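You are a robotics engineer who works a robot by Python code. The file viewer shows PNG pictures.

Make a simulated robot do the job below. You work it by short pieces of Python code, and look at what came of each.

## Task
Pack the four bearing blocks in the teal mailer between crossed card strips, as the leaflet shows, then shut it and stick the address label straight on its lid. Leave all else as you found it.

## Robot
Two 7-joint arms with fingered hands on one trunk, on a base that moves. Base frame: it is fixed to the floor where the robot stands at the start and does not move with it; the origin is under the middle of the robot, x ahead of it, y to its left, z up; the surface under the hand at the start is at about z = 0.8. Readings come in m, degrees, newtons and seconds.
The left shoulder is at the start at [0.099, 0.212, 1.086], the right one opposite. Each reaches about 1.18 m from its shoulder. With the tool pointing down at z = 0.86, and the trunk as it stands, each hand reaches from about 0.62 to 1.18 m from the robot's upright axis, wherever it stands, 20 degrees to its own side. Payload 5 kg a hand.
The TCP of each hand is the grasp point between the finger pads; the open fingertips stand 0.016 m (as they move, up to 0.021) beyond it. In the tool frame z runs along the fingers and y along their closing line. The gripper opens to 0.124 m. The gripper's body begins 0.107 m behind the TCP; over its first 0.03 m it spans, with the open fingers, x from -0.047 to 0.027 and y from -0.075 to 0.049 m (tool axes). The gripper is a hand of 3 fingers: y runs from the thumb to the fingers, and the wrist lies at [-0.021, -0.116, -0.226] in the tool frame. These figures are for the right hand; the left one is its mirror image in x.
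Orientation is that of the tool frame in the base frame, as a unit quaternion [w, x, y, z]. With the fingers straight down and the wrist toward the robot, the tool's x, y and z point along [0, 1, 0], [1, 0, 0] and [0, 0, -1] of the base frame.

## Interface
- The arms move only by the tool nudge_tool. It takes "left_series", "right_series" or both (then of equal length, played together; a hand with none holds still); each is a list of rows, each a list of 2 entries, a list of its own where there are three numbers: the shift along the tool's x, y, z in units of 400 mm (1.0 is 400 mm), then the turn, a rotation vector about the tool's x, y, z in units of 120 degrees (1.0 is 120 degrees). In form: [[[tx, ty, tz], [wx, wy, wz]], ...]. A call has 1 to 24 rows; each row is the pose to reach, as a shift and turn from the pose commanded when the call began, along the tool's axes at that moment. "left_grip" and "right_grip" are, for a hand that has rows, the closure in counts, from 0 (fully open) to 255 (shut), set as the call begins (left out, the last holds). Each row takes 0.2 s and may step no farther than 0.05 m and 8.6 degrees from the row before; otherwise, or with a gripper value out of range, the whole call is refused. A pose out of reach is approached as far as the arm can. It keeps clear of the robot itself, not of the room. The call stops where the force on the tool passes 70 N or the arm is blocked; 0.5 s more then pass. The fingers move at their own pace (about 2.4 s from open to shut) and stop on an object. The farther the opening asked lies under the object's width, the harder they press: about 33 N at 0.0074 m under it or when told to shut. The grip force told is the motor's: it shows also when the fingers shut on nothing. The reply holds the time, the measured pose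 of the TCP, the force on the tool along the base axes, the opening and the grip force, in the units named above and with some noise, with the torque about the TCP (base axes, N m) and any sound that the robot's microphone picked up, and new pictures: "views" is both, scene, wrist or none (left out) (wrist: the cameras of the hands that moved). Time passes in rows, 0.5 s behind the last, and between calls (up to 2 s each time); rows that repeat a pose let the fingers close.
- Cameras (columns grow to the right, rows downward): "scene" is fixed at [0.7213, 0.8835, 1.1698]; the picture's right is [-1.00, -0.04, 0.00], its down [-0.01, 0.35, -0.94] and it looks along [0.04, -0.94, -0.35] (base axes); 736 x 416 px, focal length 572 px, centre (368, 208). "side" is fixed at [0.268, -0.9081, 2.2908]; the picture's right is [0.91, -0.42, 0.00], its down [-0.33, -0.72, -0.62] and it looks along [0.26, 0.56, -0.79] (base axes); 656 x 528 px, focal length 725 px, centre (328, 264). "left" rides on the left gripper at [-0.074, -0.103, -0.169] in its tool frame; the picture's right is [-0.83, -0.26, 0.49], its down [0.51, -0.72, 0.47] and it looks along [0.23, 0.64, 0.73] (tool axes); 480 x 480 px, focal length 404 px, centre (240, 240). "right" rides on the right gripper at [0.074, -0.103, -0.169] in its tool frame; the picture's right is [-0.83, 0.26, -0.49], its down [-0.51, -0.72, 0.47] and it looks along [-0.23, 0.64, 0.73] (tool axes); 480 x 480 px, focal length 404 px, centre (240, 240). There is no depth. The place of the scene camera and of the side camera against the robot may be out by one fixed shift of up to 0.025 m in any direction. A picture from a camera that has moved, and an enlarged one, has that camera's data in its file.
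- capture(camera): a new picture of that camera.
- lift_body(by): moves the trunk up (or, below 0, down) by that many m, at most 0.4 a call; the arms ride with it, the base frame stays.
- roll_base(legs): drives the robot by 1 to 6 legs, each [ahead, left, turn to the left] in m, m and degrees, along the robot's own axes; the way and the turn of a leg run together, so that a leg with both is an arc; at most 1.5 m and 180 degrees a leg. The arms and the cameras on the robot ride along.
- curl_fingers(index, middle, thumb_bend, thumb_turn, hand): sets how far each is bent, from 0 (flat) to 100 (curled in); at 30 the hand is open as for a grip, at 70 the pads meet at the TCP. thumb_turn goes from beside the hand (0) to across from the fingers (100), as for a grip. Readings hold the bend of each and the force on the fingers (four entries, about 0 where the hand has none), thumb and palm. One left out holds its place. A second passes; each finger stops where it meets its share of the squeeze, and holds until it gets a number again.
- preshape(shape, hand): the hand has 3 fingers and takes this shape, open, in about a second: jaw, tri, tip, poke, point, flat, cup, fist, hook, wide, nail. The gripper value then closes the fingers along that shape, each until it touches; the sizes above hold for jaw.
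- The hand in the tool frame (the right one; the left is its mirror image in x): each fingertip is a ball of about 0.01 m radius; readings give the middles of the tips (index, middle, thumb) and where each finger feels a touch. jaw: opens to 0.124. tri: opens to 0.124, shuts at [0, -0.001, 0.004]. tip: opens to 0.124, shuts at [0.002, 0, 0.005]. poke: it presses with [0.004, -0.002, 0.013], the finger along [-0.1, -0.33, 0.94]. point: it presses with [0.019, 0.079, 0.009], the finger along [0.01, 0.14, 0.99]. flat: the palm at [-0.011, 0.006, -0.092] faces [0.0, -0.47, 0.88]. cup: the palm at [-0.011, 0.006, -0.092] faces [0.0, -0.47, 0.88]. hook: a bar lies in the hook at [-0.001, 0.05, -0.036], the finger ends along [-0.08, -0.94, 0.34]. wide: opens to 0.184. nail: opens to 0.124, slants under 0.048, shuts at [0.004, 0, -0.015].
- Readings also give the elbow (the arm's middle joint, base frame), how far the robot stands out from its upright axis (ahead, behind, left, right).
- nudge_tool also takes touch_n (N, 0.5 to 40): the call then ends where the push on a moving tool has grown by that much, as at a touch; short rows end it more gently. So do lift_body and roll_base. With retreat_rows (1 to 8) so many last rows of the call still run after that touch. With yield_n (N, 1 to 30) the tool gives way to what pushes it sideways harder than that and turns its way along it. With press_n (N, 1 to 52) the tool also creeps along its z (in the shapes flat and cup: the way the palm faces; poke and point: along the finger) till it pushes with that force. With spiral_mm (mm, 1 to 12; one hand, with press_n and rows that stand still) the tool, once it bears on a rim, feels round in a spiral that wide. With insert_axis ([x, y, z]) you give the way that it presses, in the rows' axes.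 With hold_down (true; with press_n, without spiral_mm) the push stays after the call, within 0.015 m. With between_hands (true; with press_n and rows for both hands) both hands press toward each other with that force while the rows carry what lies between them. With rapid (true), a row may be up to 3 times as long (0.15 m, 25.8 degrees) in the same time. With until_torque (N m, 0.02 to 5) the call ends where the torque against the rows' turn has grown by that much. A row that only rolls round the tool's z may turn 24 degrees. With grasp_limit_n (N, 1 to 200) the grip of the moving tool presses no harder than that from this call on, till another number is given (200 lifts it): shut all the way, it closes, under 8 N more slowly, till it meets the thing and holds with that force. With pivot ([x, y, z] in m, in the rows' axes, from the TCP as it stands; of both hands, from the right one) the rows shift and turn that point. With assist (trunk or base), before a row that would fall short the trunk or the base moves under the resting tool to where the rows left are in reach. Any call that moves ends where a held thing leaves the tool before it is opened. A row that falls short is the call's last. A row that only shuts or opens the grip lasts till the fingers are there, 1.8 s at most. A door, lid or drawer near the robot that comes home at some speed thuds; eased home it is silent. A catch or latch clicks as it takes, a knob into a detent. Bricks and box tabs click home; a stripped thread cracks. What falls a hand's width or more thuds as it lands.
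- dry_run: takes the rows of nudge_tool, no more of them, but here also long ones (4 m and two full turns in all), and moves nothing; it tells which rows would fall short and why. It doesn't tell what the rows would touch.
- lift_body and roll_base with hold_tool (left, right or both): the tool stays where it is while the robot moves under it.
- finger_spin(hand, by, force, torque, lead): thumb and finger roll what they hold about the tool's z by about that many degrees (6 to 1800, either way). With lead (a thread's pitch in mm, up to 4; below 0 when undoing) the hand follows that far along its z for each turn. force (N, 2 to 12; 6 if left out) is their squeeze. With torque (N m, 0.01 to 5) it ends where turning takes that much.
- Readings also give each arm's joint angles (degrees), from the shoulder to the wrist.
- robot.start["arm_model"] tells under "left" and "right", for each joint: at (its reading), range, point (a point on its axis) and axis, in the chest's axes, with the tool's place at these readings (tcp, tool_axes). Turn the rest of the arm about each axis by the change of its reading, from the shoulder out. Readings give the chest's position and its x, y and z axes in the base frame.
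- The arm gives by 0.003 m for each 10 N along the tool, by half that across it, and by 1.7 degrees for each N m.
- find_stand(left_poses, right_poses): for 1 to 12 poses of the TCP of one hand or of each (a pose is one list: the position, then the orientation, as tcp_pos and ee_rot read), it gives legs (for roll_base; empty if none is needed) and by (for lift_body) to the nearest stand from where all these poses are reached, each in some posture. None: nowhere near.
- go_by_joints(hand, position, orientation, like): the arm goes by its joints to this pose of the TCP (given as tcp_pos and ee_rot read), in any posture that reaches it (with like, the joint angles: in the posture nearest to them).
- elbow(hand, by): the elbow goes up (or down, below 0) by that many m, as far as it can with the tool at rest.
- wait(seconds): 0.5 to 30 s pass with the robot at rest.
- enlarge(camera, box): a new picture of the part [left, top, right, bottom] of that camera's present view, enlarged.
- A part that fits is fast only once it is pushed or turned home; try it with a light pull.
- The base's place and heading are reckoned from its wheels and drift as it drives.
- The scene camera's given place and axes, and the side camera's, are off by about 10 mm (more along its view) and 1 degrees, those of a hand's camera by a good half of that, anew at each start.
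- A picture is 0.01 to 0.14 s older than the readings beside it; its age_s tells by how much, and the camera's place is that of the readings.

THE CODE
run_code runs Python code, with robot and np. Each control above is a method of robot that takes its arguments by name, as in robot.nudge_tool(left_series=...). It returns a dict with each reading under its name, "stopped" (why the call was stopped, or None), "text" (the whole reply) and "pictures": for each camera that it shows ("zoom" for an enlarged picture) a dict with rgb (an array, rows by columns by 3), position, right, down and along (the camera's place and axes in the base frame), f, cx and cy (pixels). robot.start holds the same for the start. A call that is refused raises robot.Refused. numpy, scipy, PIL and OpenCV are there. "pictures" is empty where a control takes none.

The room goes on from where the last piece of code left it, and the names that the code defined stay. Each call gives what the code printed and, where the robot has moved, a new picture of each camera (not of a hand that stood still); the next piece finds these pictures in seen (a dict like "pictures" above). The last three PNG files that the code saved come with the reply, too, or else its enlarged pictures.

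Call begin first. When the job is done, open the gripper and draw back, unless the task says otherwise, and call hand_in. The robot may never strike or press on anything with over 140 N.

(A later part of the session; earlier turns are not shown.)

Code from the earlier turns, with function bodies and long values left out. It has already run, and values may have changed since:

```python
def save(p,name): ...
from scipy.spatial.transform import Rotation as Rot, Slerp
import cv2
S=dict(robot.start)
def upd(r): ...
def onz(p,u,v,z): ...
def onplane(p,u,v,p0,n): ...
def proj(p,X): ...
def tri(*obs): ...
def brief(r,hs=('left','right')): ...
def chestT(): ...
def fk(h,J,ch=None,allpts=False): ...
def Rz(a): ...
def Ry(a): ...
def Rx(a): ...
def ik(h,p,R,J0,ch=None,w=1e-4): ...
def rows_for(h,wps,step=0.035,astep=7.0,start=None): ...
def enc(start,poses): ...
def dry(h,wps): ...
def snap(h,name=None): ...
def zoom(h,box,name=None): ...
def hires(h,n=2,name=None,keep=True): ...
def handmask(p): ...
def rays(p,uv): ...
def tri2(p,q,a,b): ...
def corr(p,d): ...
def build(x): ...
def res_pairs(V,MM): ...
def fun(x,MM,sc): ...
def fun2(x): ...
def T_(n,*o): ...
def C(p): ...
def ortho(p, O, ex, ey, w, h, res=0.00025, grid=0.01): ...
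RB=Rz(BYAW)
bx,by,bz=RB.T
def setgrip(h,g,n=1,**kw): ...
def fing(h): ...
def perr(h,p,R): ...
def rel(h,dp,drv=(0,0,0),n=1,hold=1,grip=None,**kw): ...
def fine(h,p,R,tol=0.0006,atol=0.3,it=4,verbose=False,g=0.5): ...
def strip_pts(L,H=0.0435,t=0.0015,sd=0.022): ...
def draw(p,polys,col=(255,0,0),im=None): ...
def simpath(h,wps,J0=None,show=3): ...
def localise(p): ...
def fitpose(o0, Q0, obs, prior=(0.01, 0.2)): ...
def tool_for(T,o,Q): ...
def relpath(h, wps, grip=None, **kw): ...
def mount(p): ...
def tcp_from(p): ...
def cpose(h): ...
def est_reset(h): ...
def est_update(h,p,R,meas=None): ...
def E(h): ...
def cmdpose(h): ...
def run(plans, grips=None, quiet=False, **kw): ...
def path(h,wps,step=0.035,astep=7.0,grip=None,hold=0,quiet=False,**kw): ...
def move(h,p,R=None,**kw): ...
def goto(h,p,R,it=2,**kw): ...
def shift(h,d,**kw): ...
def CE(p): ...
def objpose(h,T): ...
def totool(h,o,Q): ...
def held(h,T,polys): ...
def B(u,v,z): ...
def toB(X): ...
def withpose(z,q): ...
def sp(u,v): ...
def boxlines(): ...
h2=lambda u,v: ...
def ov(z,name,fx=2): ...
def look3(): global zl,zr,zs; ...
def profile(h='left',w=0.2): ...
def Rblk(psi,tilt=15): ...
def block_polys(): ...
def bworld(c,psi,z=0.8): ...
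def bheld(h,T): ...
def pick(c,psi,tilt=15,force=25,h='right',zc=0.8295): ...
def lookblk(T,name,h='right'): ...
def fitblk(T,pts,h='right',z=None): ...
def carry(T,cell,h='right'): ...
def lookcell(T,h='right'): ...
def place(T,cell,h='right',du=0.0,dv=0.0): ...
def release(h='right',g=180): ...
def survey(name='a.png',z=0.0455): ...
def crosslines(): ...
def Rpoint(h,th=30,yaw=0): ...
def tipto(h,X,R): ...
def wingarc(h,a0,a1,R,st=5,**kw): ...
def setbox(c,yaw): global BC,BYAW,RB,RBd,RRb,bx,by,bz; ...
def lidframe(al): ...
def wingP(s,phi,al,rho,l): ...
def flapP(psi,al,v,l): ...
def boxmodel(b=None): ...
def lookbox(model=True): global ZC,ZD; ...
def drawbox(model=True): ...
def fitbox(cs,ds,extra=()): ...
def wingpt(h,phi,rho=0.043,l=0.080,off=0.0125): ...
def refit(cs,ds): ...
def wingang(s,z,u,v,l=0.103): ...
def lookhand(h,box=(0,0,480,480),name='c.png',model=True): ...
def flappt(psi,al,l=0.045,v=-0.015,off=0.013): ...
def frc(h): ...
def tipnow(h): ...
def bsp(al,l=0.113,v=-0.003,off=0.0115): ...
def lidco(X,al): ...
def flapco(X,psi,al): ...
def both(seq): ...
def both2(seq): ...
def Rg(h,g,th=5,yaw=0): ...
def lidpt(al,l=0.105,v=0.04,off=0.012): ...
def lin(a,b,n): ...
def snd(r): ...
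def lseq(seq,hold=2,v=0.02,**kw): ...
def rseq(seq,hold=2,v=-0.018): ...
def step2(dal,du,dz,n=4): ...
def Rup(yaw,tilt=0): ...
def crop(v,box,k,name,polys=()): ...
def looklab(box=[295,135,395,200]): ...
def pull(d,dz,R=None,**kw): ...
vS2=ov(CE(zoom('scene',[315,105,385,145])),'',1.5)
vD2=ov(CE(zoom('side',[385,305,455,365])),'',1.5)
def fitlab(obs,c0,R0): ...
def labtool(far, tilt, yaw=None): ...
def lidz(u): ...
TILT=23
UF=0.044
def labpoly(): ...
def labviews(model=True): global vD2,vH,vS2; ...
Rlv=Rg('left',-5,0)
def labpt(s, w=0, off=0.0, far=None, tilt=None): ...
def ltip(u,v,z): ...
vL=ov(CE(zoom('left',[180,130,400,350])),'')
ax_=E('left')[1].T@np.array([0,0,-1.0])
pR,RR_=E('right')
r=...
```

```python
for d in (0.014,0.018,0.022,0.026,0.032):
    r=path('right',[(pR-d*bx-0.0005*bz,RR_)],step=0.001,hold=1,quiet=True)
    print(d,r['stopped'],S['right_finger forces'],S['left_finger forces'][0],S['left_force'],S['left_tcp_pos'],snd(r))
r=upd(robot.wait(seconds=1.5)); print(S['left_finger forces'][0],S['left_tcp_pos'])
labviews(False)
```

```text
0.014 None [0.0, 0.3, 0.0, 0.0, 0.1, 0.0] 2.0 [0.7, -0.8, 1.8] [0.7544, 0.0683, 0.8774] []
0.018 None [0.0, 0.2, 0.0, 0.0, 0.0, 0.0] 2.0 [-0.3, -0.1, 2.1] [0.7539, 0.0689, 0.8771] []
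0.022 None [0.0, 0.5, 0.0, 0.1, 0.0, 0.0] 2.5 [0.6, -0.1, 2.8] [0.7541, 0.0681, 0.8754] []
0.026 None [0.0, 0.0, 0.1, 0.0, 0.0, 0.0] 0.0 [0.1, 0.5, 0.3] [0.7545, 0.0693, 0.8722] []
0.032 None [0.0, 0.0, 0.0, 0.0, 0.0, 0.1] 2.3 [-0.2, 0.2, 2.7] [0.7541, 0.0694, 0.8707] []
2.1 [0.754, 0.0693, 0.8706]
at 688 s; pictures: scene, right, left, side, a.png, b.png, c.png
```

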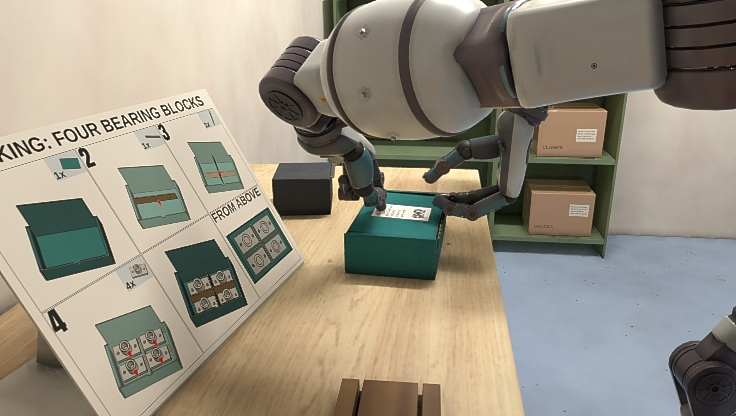

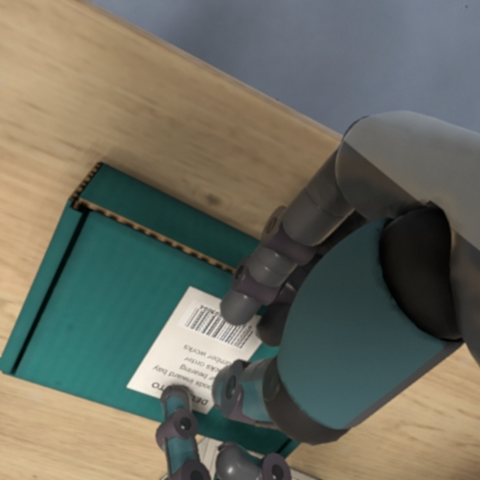

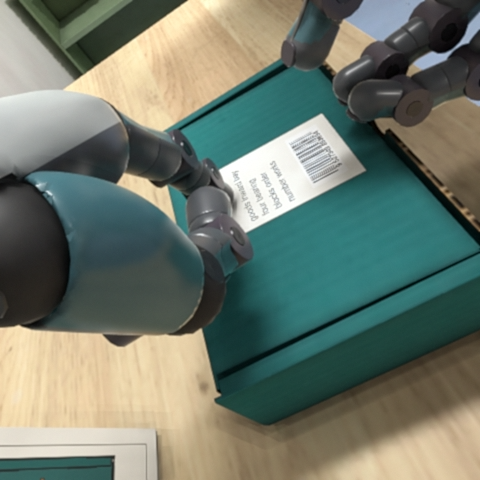

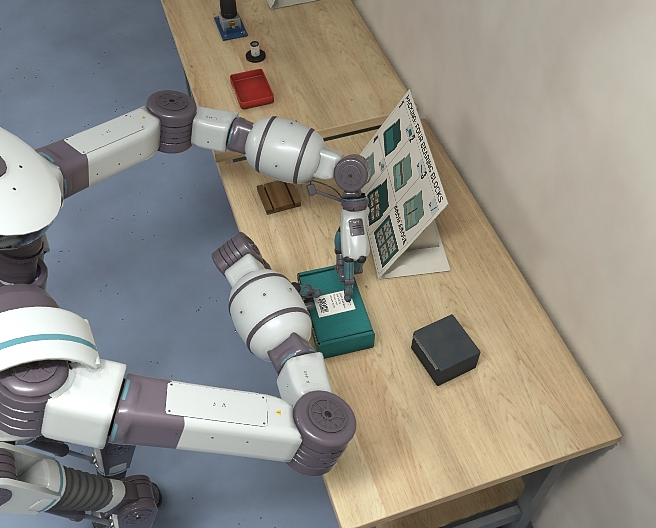

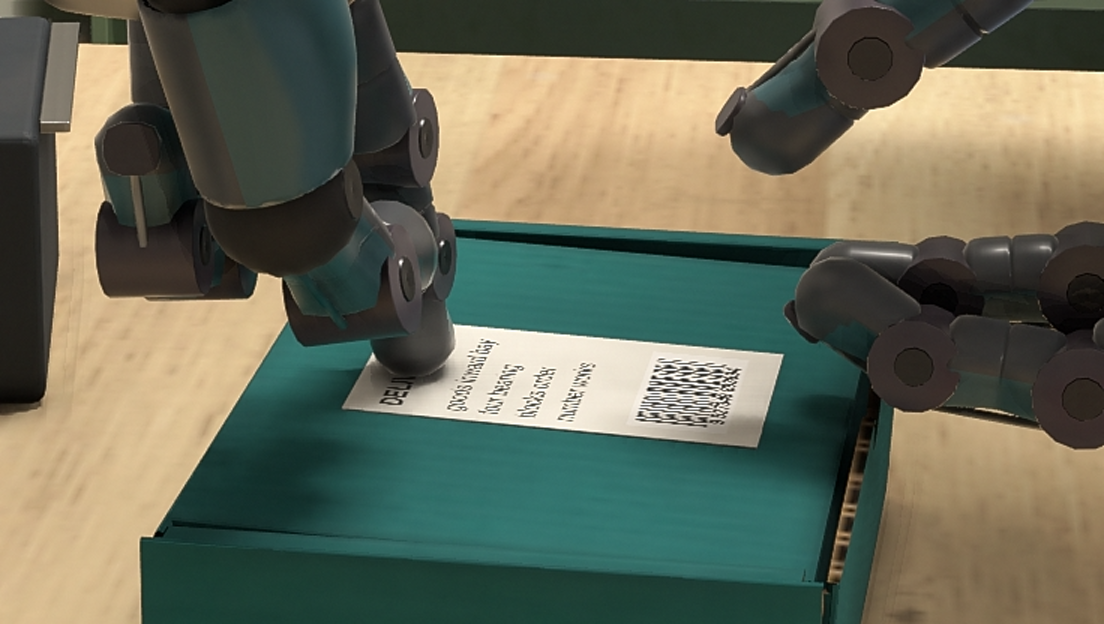

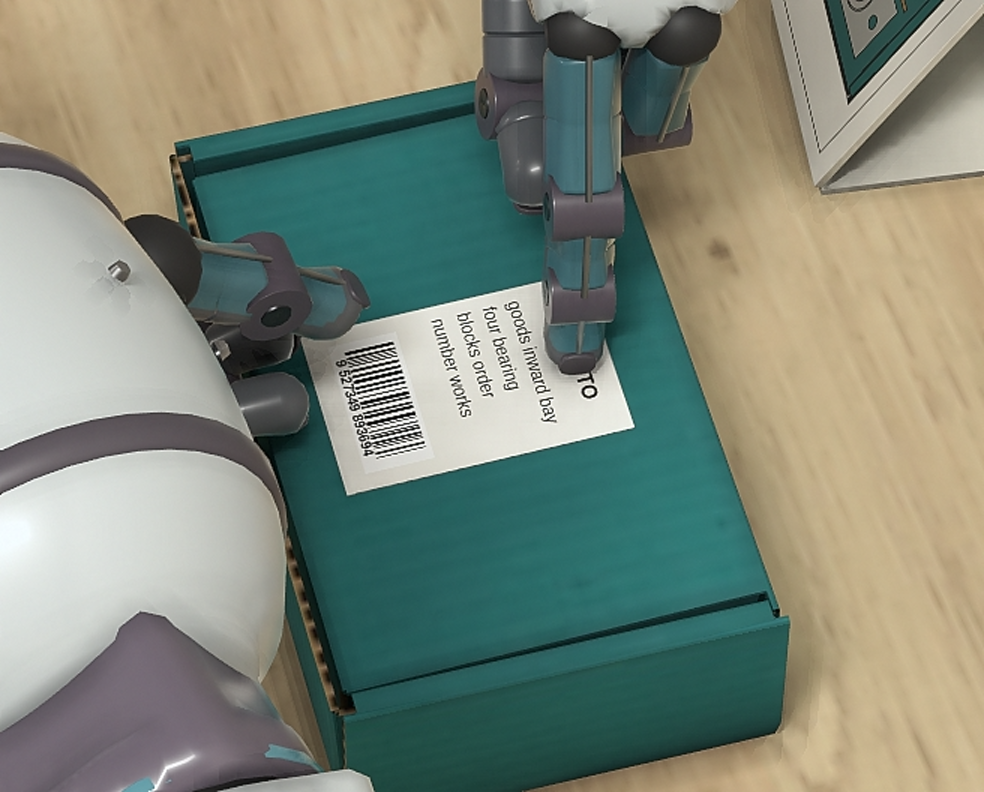

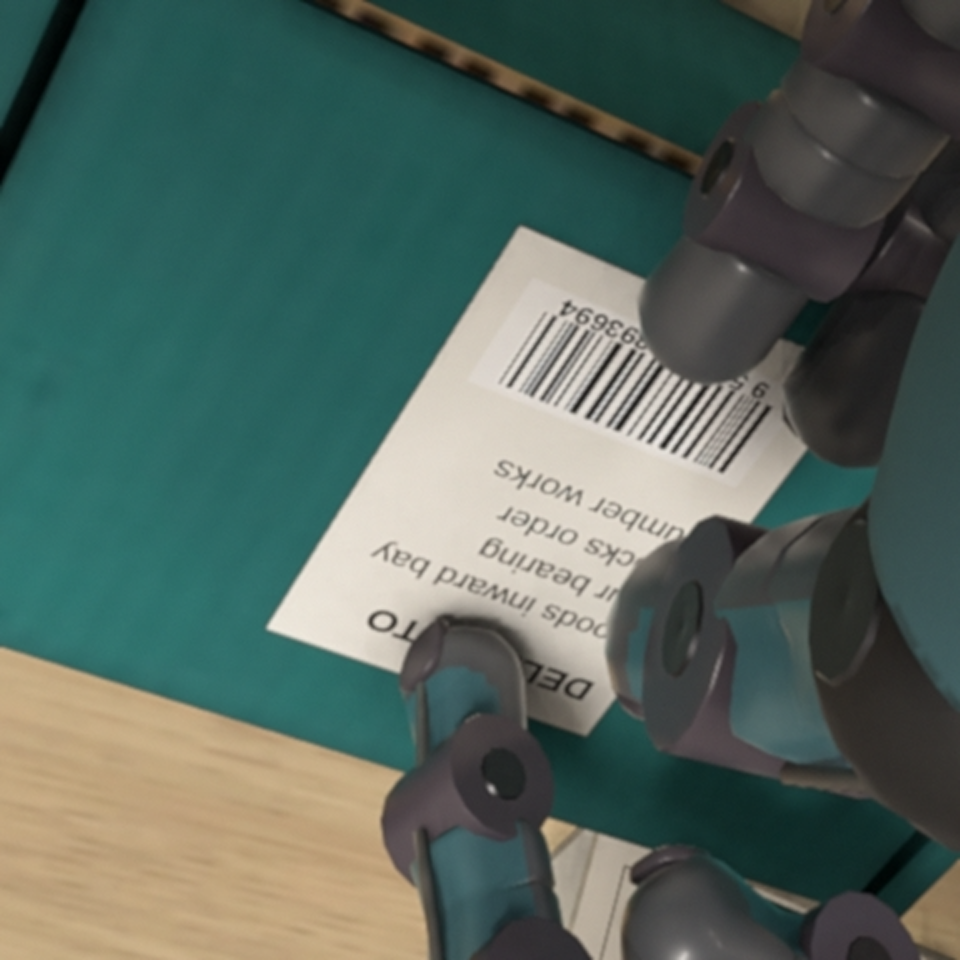

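```python
c,Q=fitlab([(vS2,dict(FL=(342,408),NR=(783,354),NL=(757,447))),(vD2,dict(FR=(634,427),NR=(348,494)))],B(0,0,0.863),RB)
print(toB(c),Rot.from_matrix(RB.T@Q).as_euler('ZYX',degrees=True)); LC=toB(c)
r=path('right',[(pR-0.05*bx+0.02*bz,RR_),(pR-0.04*bx-0.08*by+0.07*bz,Rup(-5,20)),(np.array([0.68,-0.22,1.0]),Rup(0,10))],step=0.025,astep=5)
def press(n,rows=8):
    ax_=E('left')[1].T@np.array([0,0,-1.0])
    r=upd(robot.nudge_tool(left_series=[[[0,0,0],[0,0,0]]]*rows,press_n=n,insert_axis=[float(x) for x in ax_])); est_reset('left')
    print('press',n,r['stopped'],S['left_finger forces'][0],S.get('left_mean force'),toB(tipnow('left')),snd(r))
press(8,10)
r=path('left',[ltip(0.035,-0.001,0.884)],step=0.004,quiet=True)
r=path('left',[ltip(LC[0],LC[1],0.884),ltip(LC[0],LC[1],0.8735)],step=0.012,quiet=True)
press(9,12)
labviews(False)
```

```text
res mm [ 0.   0.   0.5  0.1  0.1 -0.   0.5 -0.1  0.1 -0.2]
[-0.0024 -0.0015  0.8646] [-0.253  -1.5746  0.3504]
t=691.2 stopped=None
right: p=[ 0.6784 -0.2214  0.9994] q=[ 0.454 -0.543  0.543 -0.452] F=[-0.3, 0.0, 0.1] w=0.0261 gf=0.1 J=[97.9, 60.2, -93.1, 132.2, 31.3, -73.6, -97.8] elb=[0.3178, -0.6066, 1.2174]
press 8 None 7.1 [0.06, 1.27, 6.68] [ 0.0313 -0.0001  0.872 ] []
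press 9 None 7.9 [-0.43, 2.15, 8.31] [-0.0065 -0.0007  0.8711] []
at 699 s; pictures: scene, right, left, side, a.png, b.png, c.png
```

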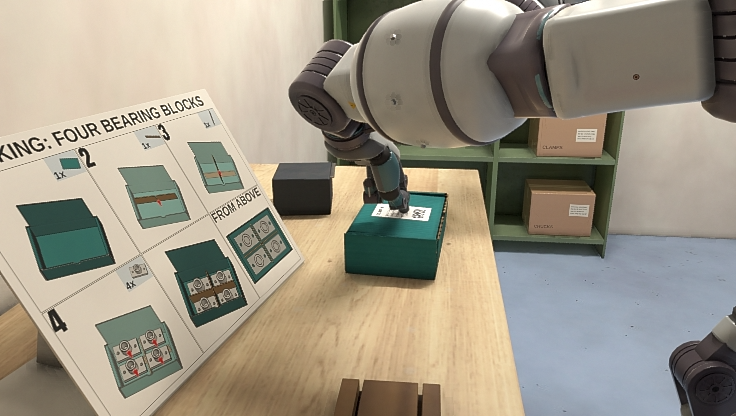

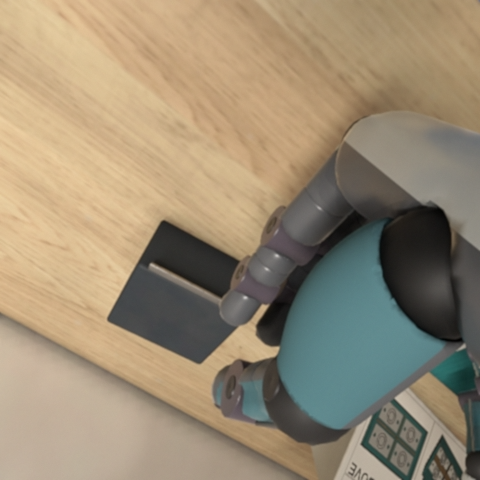

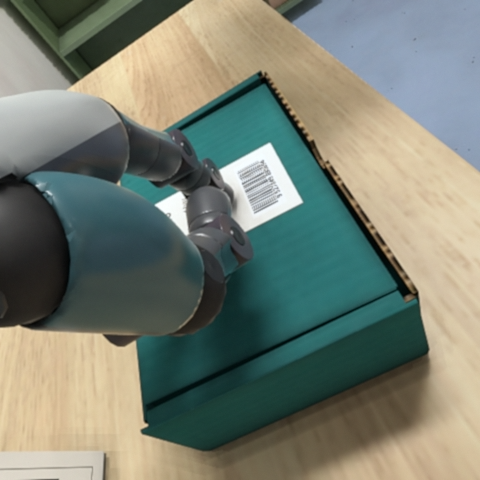

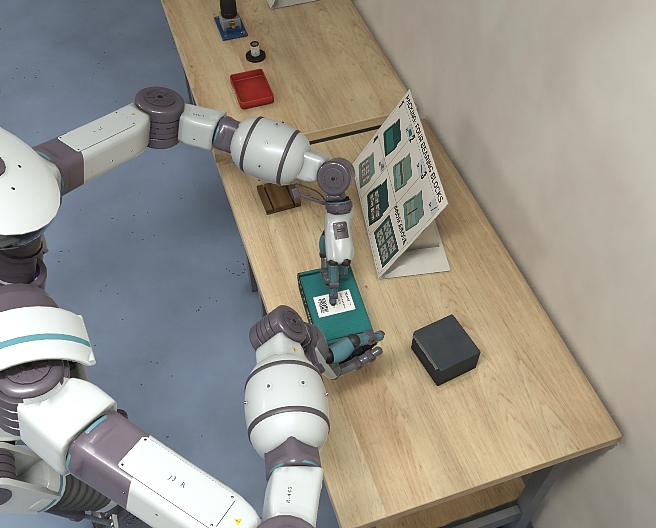

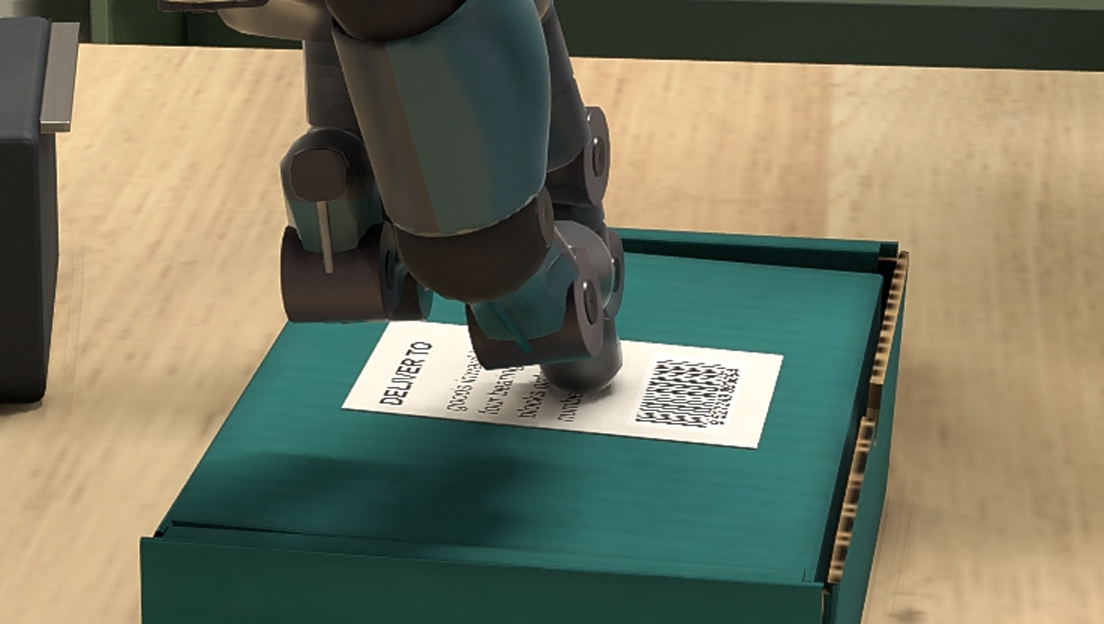

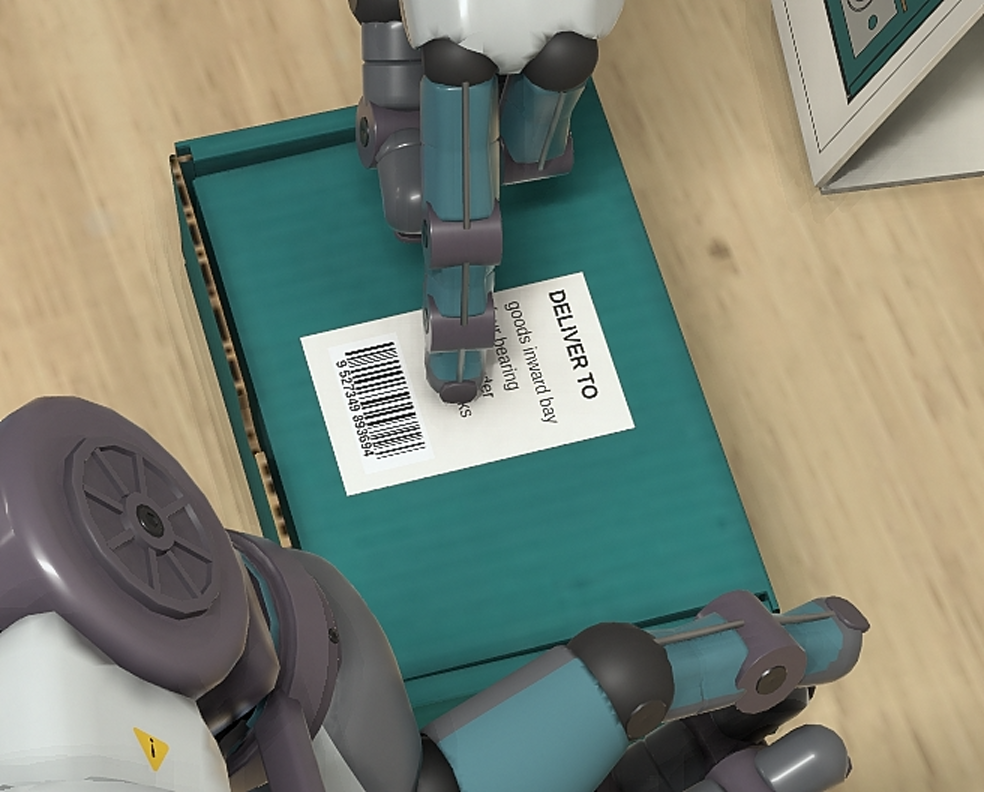

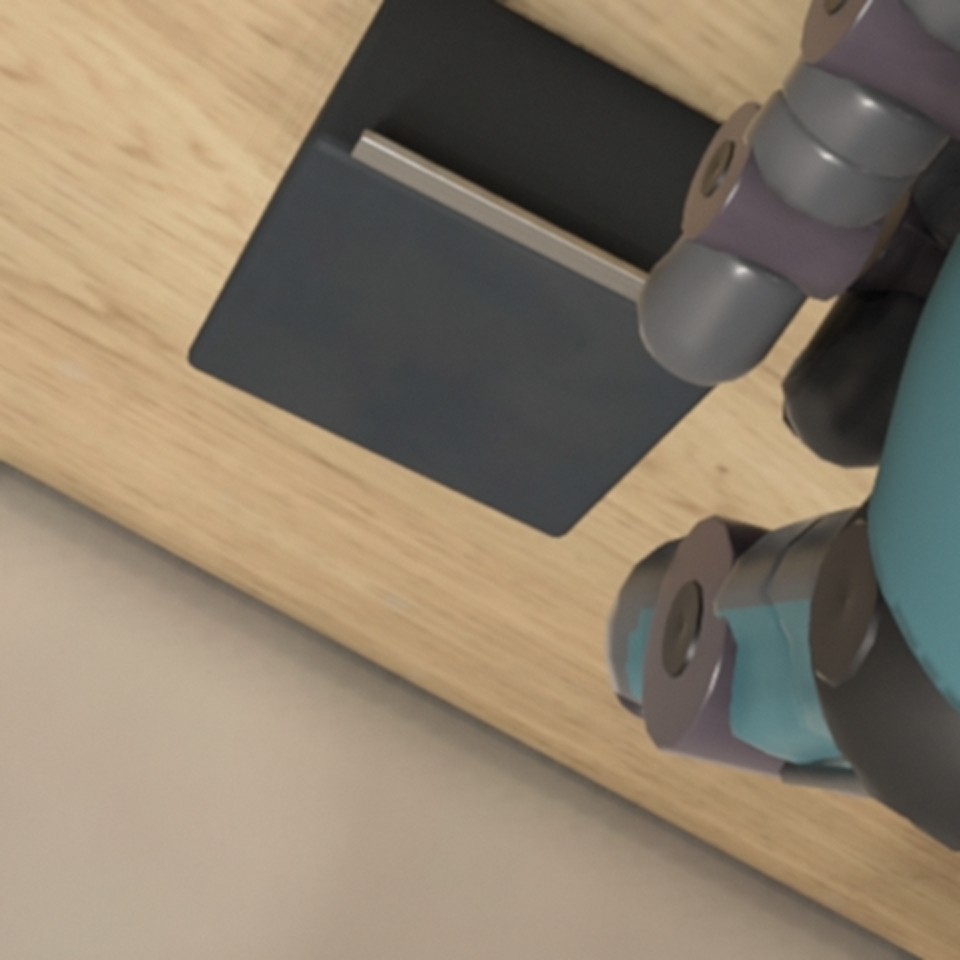

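```python
for du,dv in [(-0.034,0),(-0.035,0.021),(-0.035,-0.021),(0.0,-0.021),(0.035,-0.021),(0.035,0.021),(0.0,0.021)]:
    X=toB(tipnow('left'))
    r=path('left',[tipto('left',B(X[0],X[1],0.883),Rlv)],step=0.004,quiet=True)
    u,v=LC[0]+du,LC[1]+dv
    r=path('left',[ltip(u+0.002,v,0.883),ltip(u+0.002,v,lidz(u)+0.0105)],step=0.012,quiet=True)
    press(8.5,9)
X=toB(tipnow('left'))
r=path('left',[tipto('left',B(X[0],X[1],0.883),Rlv)],step=0.004,quiet=True)
r=path('left',[ltip(0.0,0.07,0.93)],step=0.02)
labviews(False)
vL=ov(CE(zoom('left',[180,100,420,340])),''); save(vL['rgb'],'c.png')
```

```text
press 8.5 None 7.8 [0.16, 2.3, 7.14] [-0.0354 -0.0002  0.8704] []
est reset left [-0.0315  2.1091 -6.4266] [ 0.936  -0.1343  0.2589]
press 8.5 None 8.6 [0.72, 1.8, 6.07] [-0.0373  0.0195  0.8707] []
est reset left [-0.4915  0.6621 -5.1266] [ 0.9158 -0.3624  0.258 ]
press 8.5 None 9.0 [1.01, 1.82, 6.72] [-0.0385 -0.022   0.8708] []
est reset left [-1.0876  0.0917 -5.3266] [ 1.0348 -0.1431 -0.0883]
press 8.5 None 8.8 [0.56, 1.45, 6.45] [-0.0029 -0.0213  0.871 ] []
press 8.5 None 8.2 [-0.26, 0.76, 6.24] [ 0.0308 -0.0208  0.8723] []
press 8.5 None 8.1 [-0.53, 1.93, 6.91] [0.0299 0.0209 0.8735] []
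est reset left [ 1.1614  0.6075 -5.4266] [ 0.8803 -0.5891 -0.0851]
press 8.5 None 8.4 [0.5, 1.52, 7.08] [-0.0024  0.0187  0.8719] []
t=734.7 stopped=None
left: p=[0.7308 0.1441 0.9253] q=[-0.012  0.995 -0.086 -0.043] F=[0.0, -0.2, -0.2] w=0.1189 gf=0.1 J=[96.5, 41.4, -80.7, 81.4, 112.9, -73.9, -65.0] elb=[0.4308, 0.5006, 1.1829]
at 735 s; pictures: scene, left, side, a.png, b.png, c.png
```

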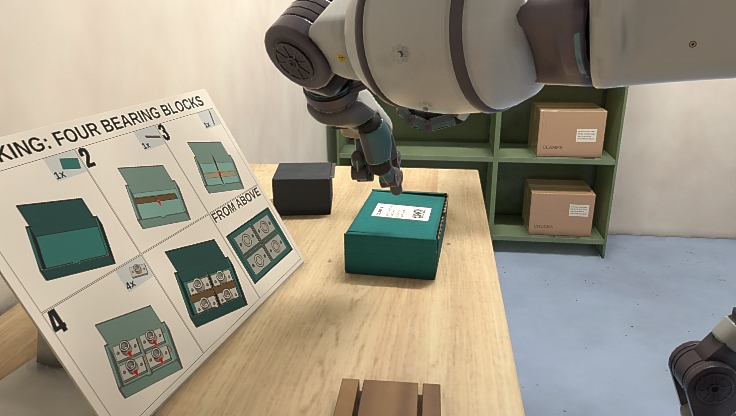

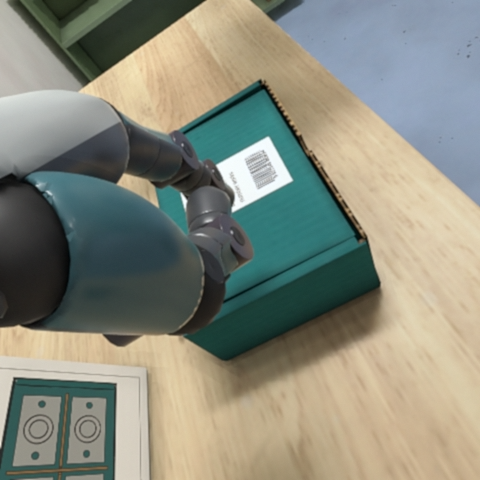

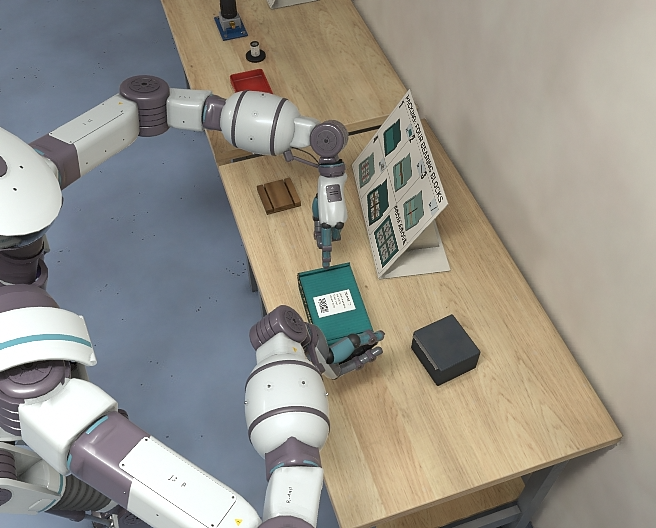

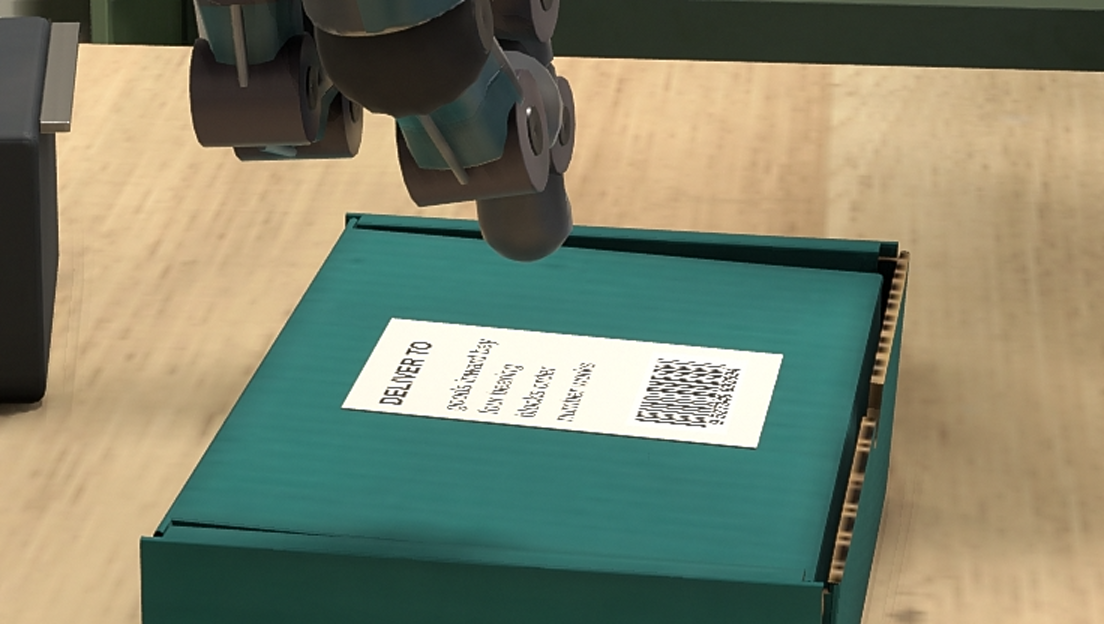

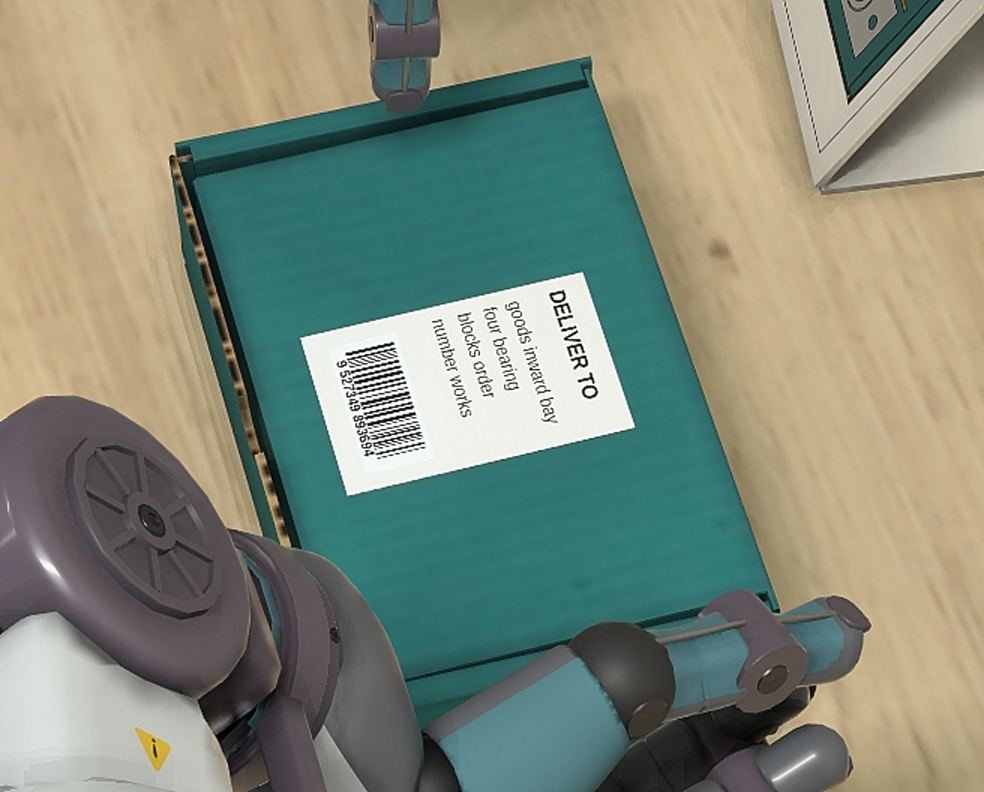

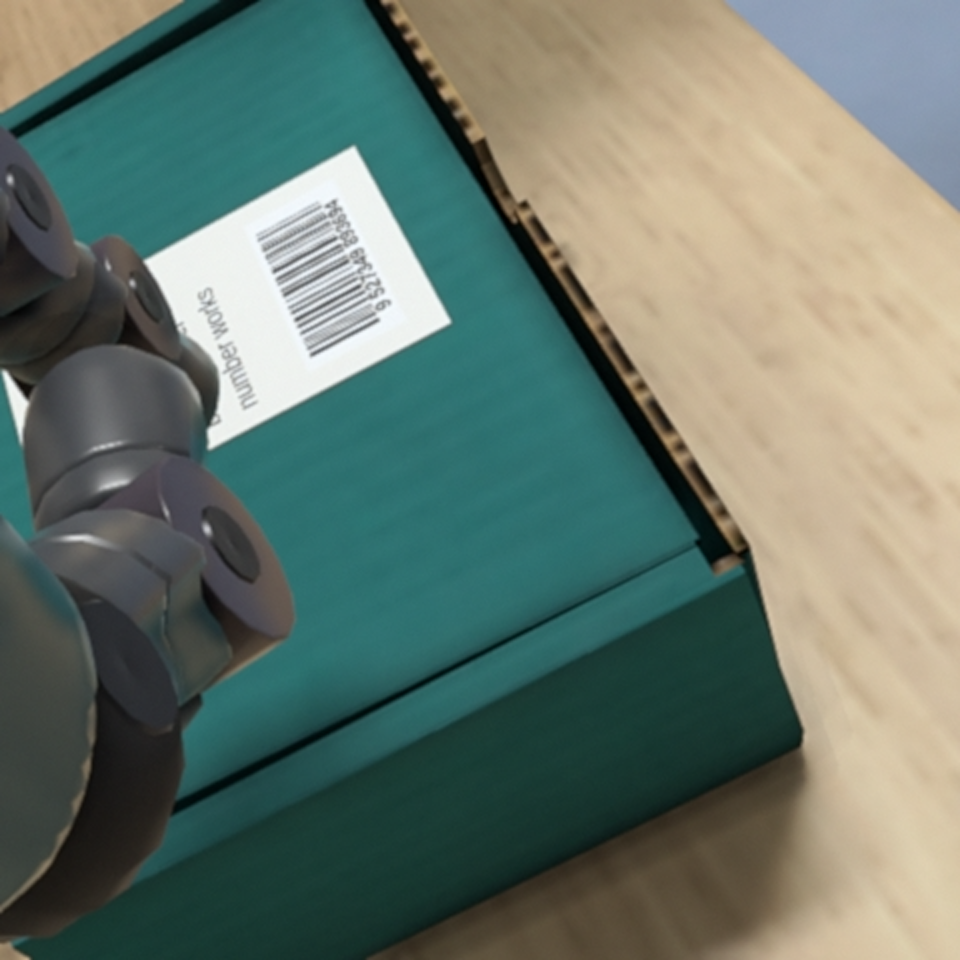

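```python
before=CE(zoom('side',[310,280,365,325]))
u,v=LC[0]-0.012,LC[1]
r=path('left',[ltip(u,v,0.90),ltip(u,v,lidz(u)+0.0105)],step=0.012,quiet=True)
press(2.5,5)
p,R=E('left'); ax_=R.T@np.array([0,0,-1.0])
rows=enc((p,R),[(p+0.0012*i*bx,R) for i in range(1,9)]+[(p+0.0096*bx,R)]*2)
r=upd(robot.nudge_tool(left_series=rows,press_n=2.5,insert_axis=[float(x) for x in ax_])); est_reset('left')
print(r['stopped'],S['left_finger forces'][0],RB.T@np.array(S.get('left_mean force')))
X=toB(tipnow('left'))
r=path('left',[tipto('left',B(X[0],X[1],0.885),Rlv)],step=0.004,quiet=True)
r=path('left',[ltip(0.0,0.07,0.93)],step=0.02,quiet=True)
after=CE(zoom('side',[310,280,365,325]))
def labmask(v):
    m=(v['rgb'].min(2)>150).astype(np.uint8); m=cv2.morphologyEx(m,cv2.MORPH_CLOSE,np.ones((25,25),np.uint8))
    n,lab,st,cen=cv2.connectedComponentsWithStats(m); k=1+np.argmax(st[1:,4]); return st[k],cen[k]
print(labmask(before),labmask(after))
save(np.hstack([before['rgb'],after['rgb']]),'a.png')
```

```text
press 2.5 None 2.9 [-0.1, 0.55, 1.64] [-0.017   0.0003  0.8715] []
None 3.1 [-1.3681 -0.2457  2.5   ]
(array([    45,    110,    495,    331, 105357], dtype=int32), array([289.9354, 274.5612])) (array([    45,    110,    496,    331, 105375], dtype=int32), array([290.0569, 274.5331]))
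at 743 s; pictures: scene, left, side, a.png
```

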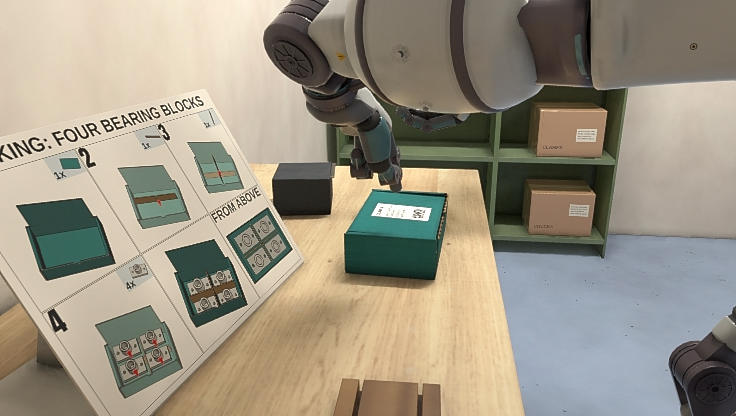

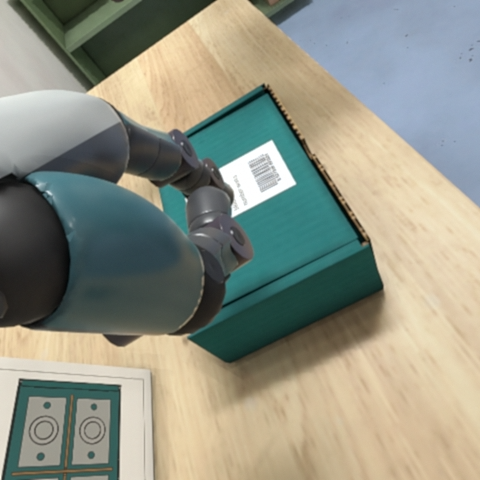

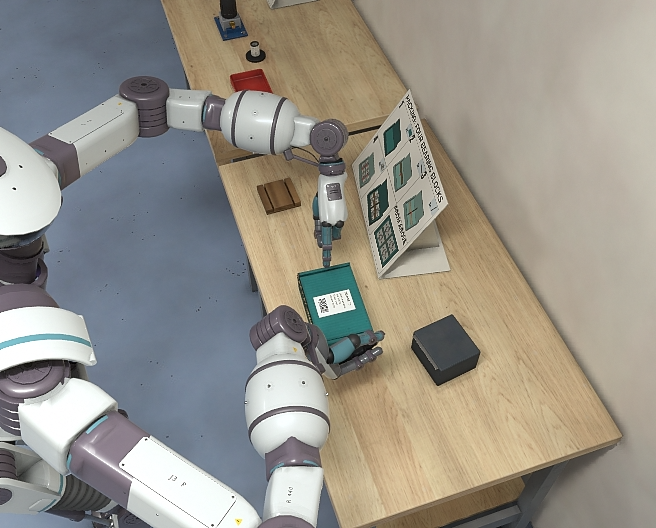

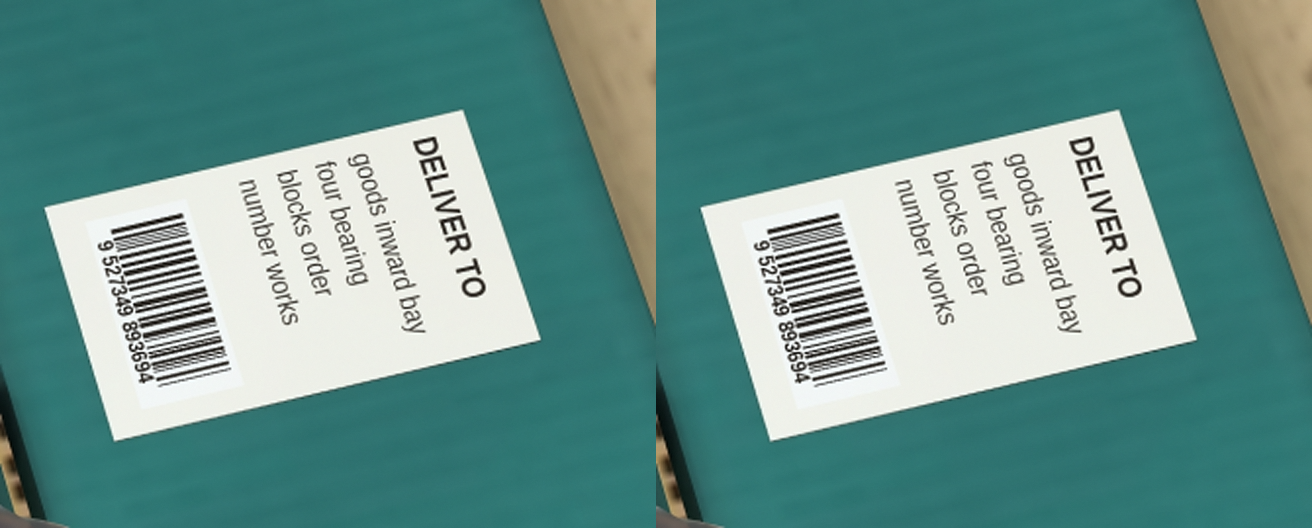

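```python
r=path('left',[ltip(-0.01,0.12,1.02),(np.array([0.64,0.34,1.12]),Rlv)],step=0.035)
r=path('right',[(np.array([0.70,-0.36,1.08]),Rup(0,10))],step=0.035)
r=upd(robot.preshape(shape='jaw',hand='left')); r=upd(robot.preshape(shape='jaw',hand='right'))
setgrip('left',0,n=2,grasp_limit_n=200); setgrip('right',0,n=2,grasp_limit_n=200)
r=upd(robot.wait(seconds=20))
print(S['left_grip_width'],S['right_grip_width'],S['left_force'],S['right_force'])
vD=ov(CE(zoom('side',[285,250,395,370])),'',1.5); save(vD['rgb'],'a.png')
vC=ov(CE(zoom('scene',[335,180,455,290])),'',2); save(vC['rgb'][:,250:1250],'b.png')
z=ov(CE(zoom('scene',[0,85,310,416])),'',2); save(z['rgb'],'c.png')
```

```text
t=745.5 stopped=None
left: p=[0.6393 0.3384 1.1205] q=[-0.001  0.995 -0.088 -0.041] F=[-1.3, 1.6, 0.4] w=0.1187 gf=0.1 J=[105.4, 63.6, -73.4, 93.3, 123.7, -90.6, -66.0] elb=[0.3016, 0.6243, 1.266]
t=747.0 stopped=None
right: p=[ 0.6986 -0.357   1.0799] q=[ 0.453 -0.543  0.544 -0.451] F=[-0.2, -0.6, -0.2] w=0.0261 gf=0.2 J=[106.4, 76.4, -89.7, 129.5, 47.5, -63.0, -116.2] elb=[0.2088, -0.6659, 1.2662]
0.1213 0.1182 [0.0, -0.3, 0.5] [0.7, 0.2, -0.3]
at 770 s; pictures: scene, right, left, side, a.png, b.png, c.png
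```

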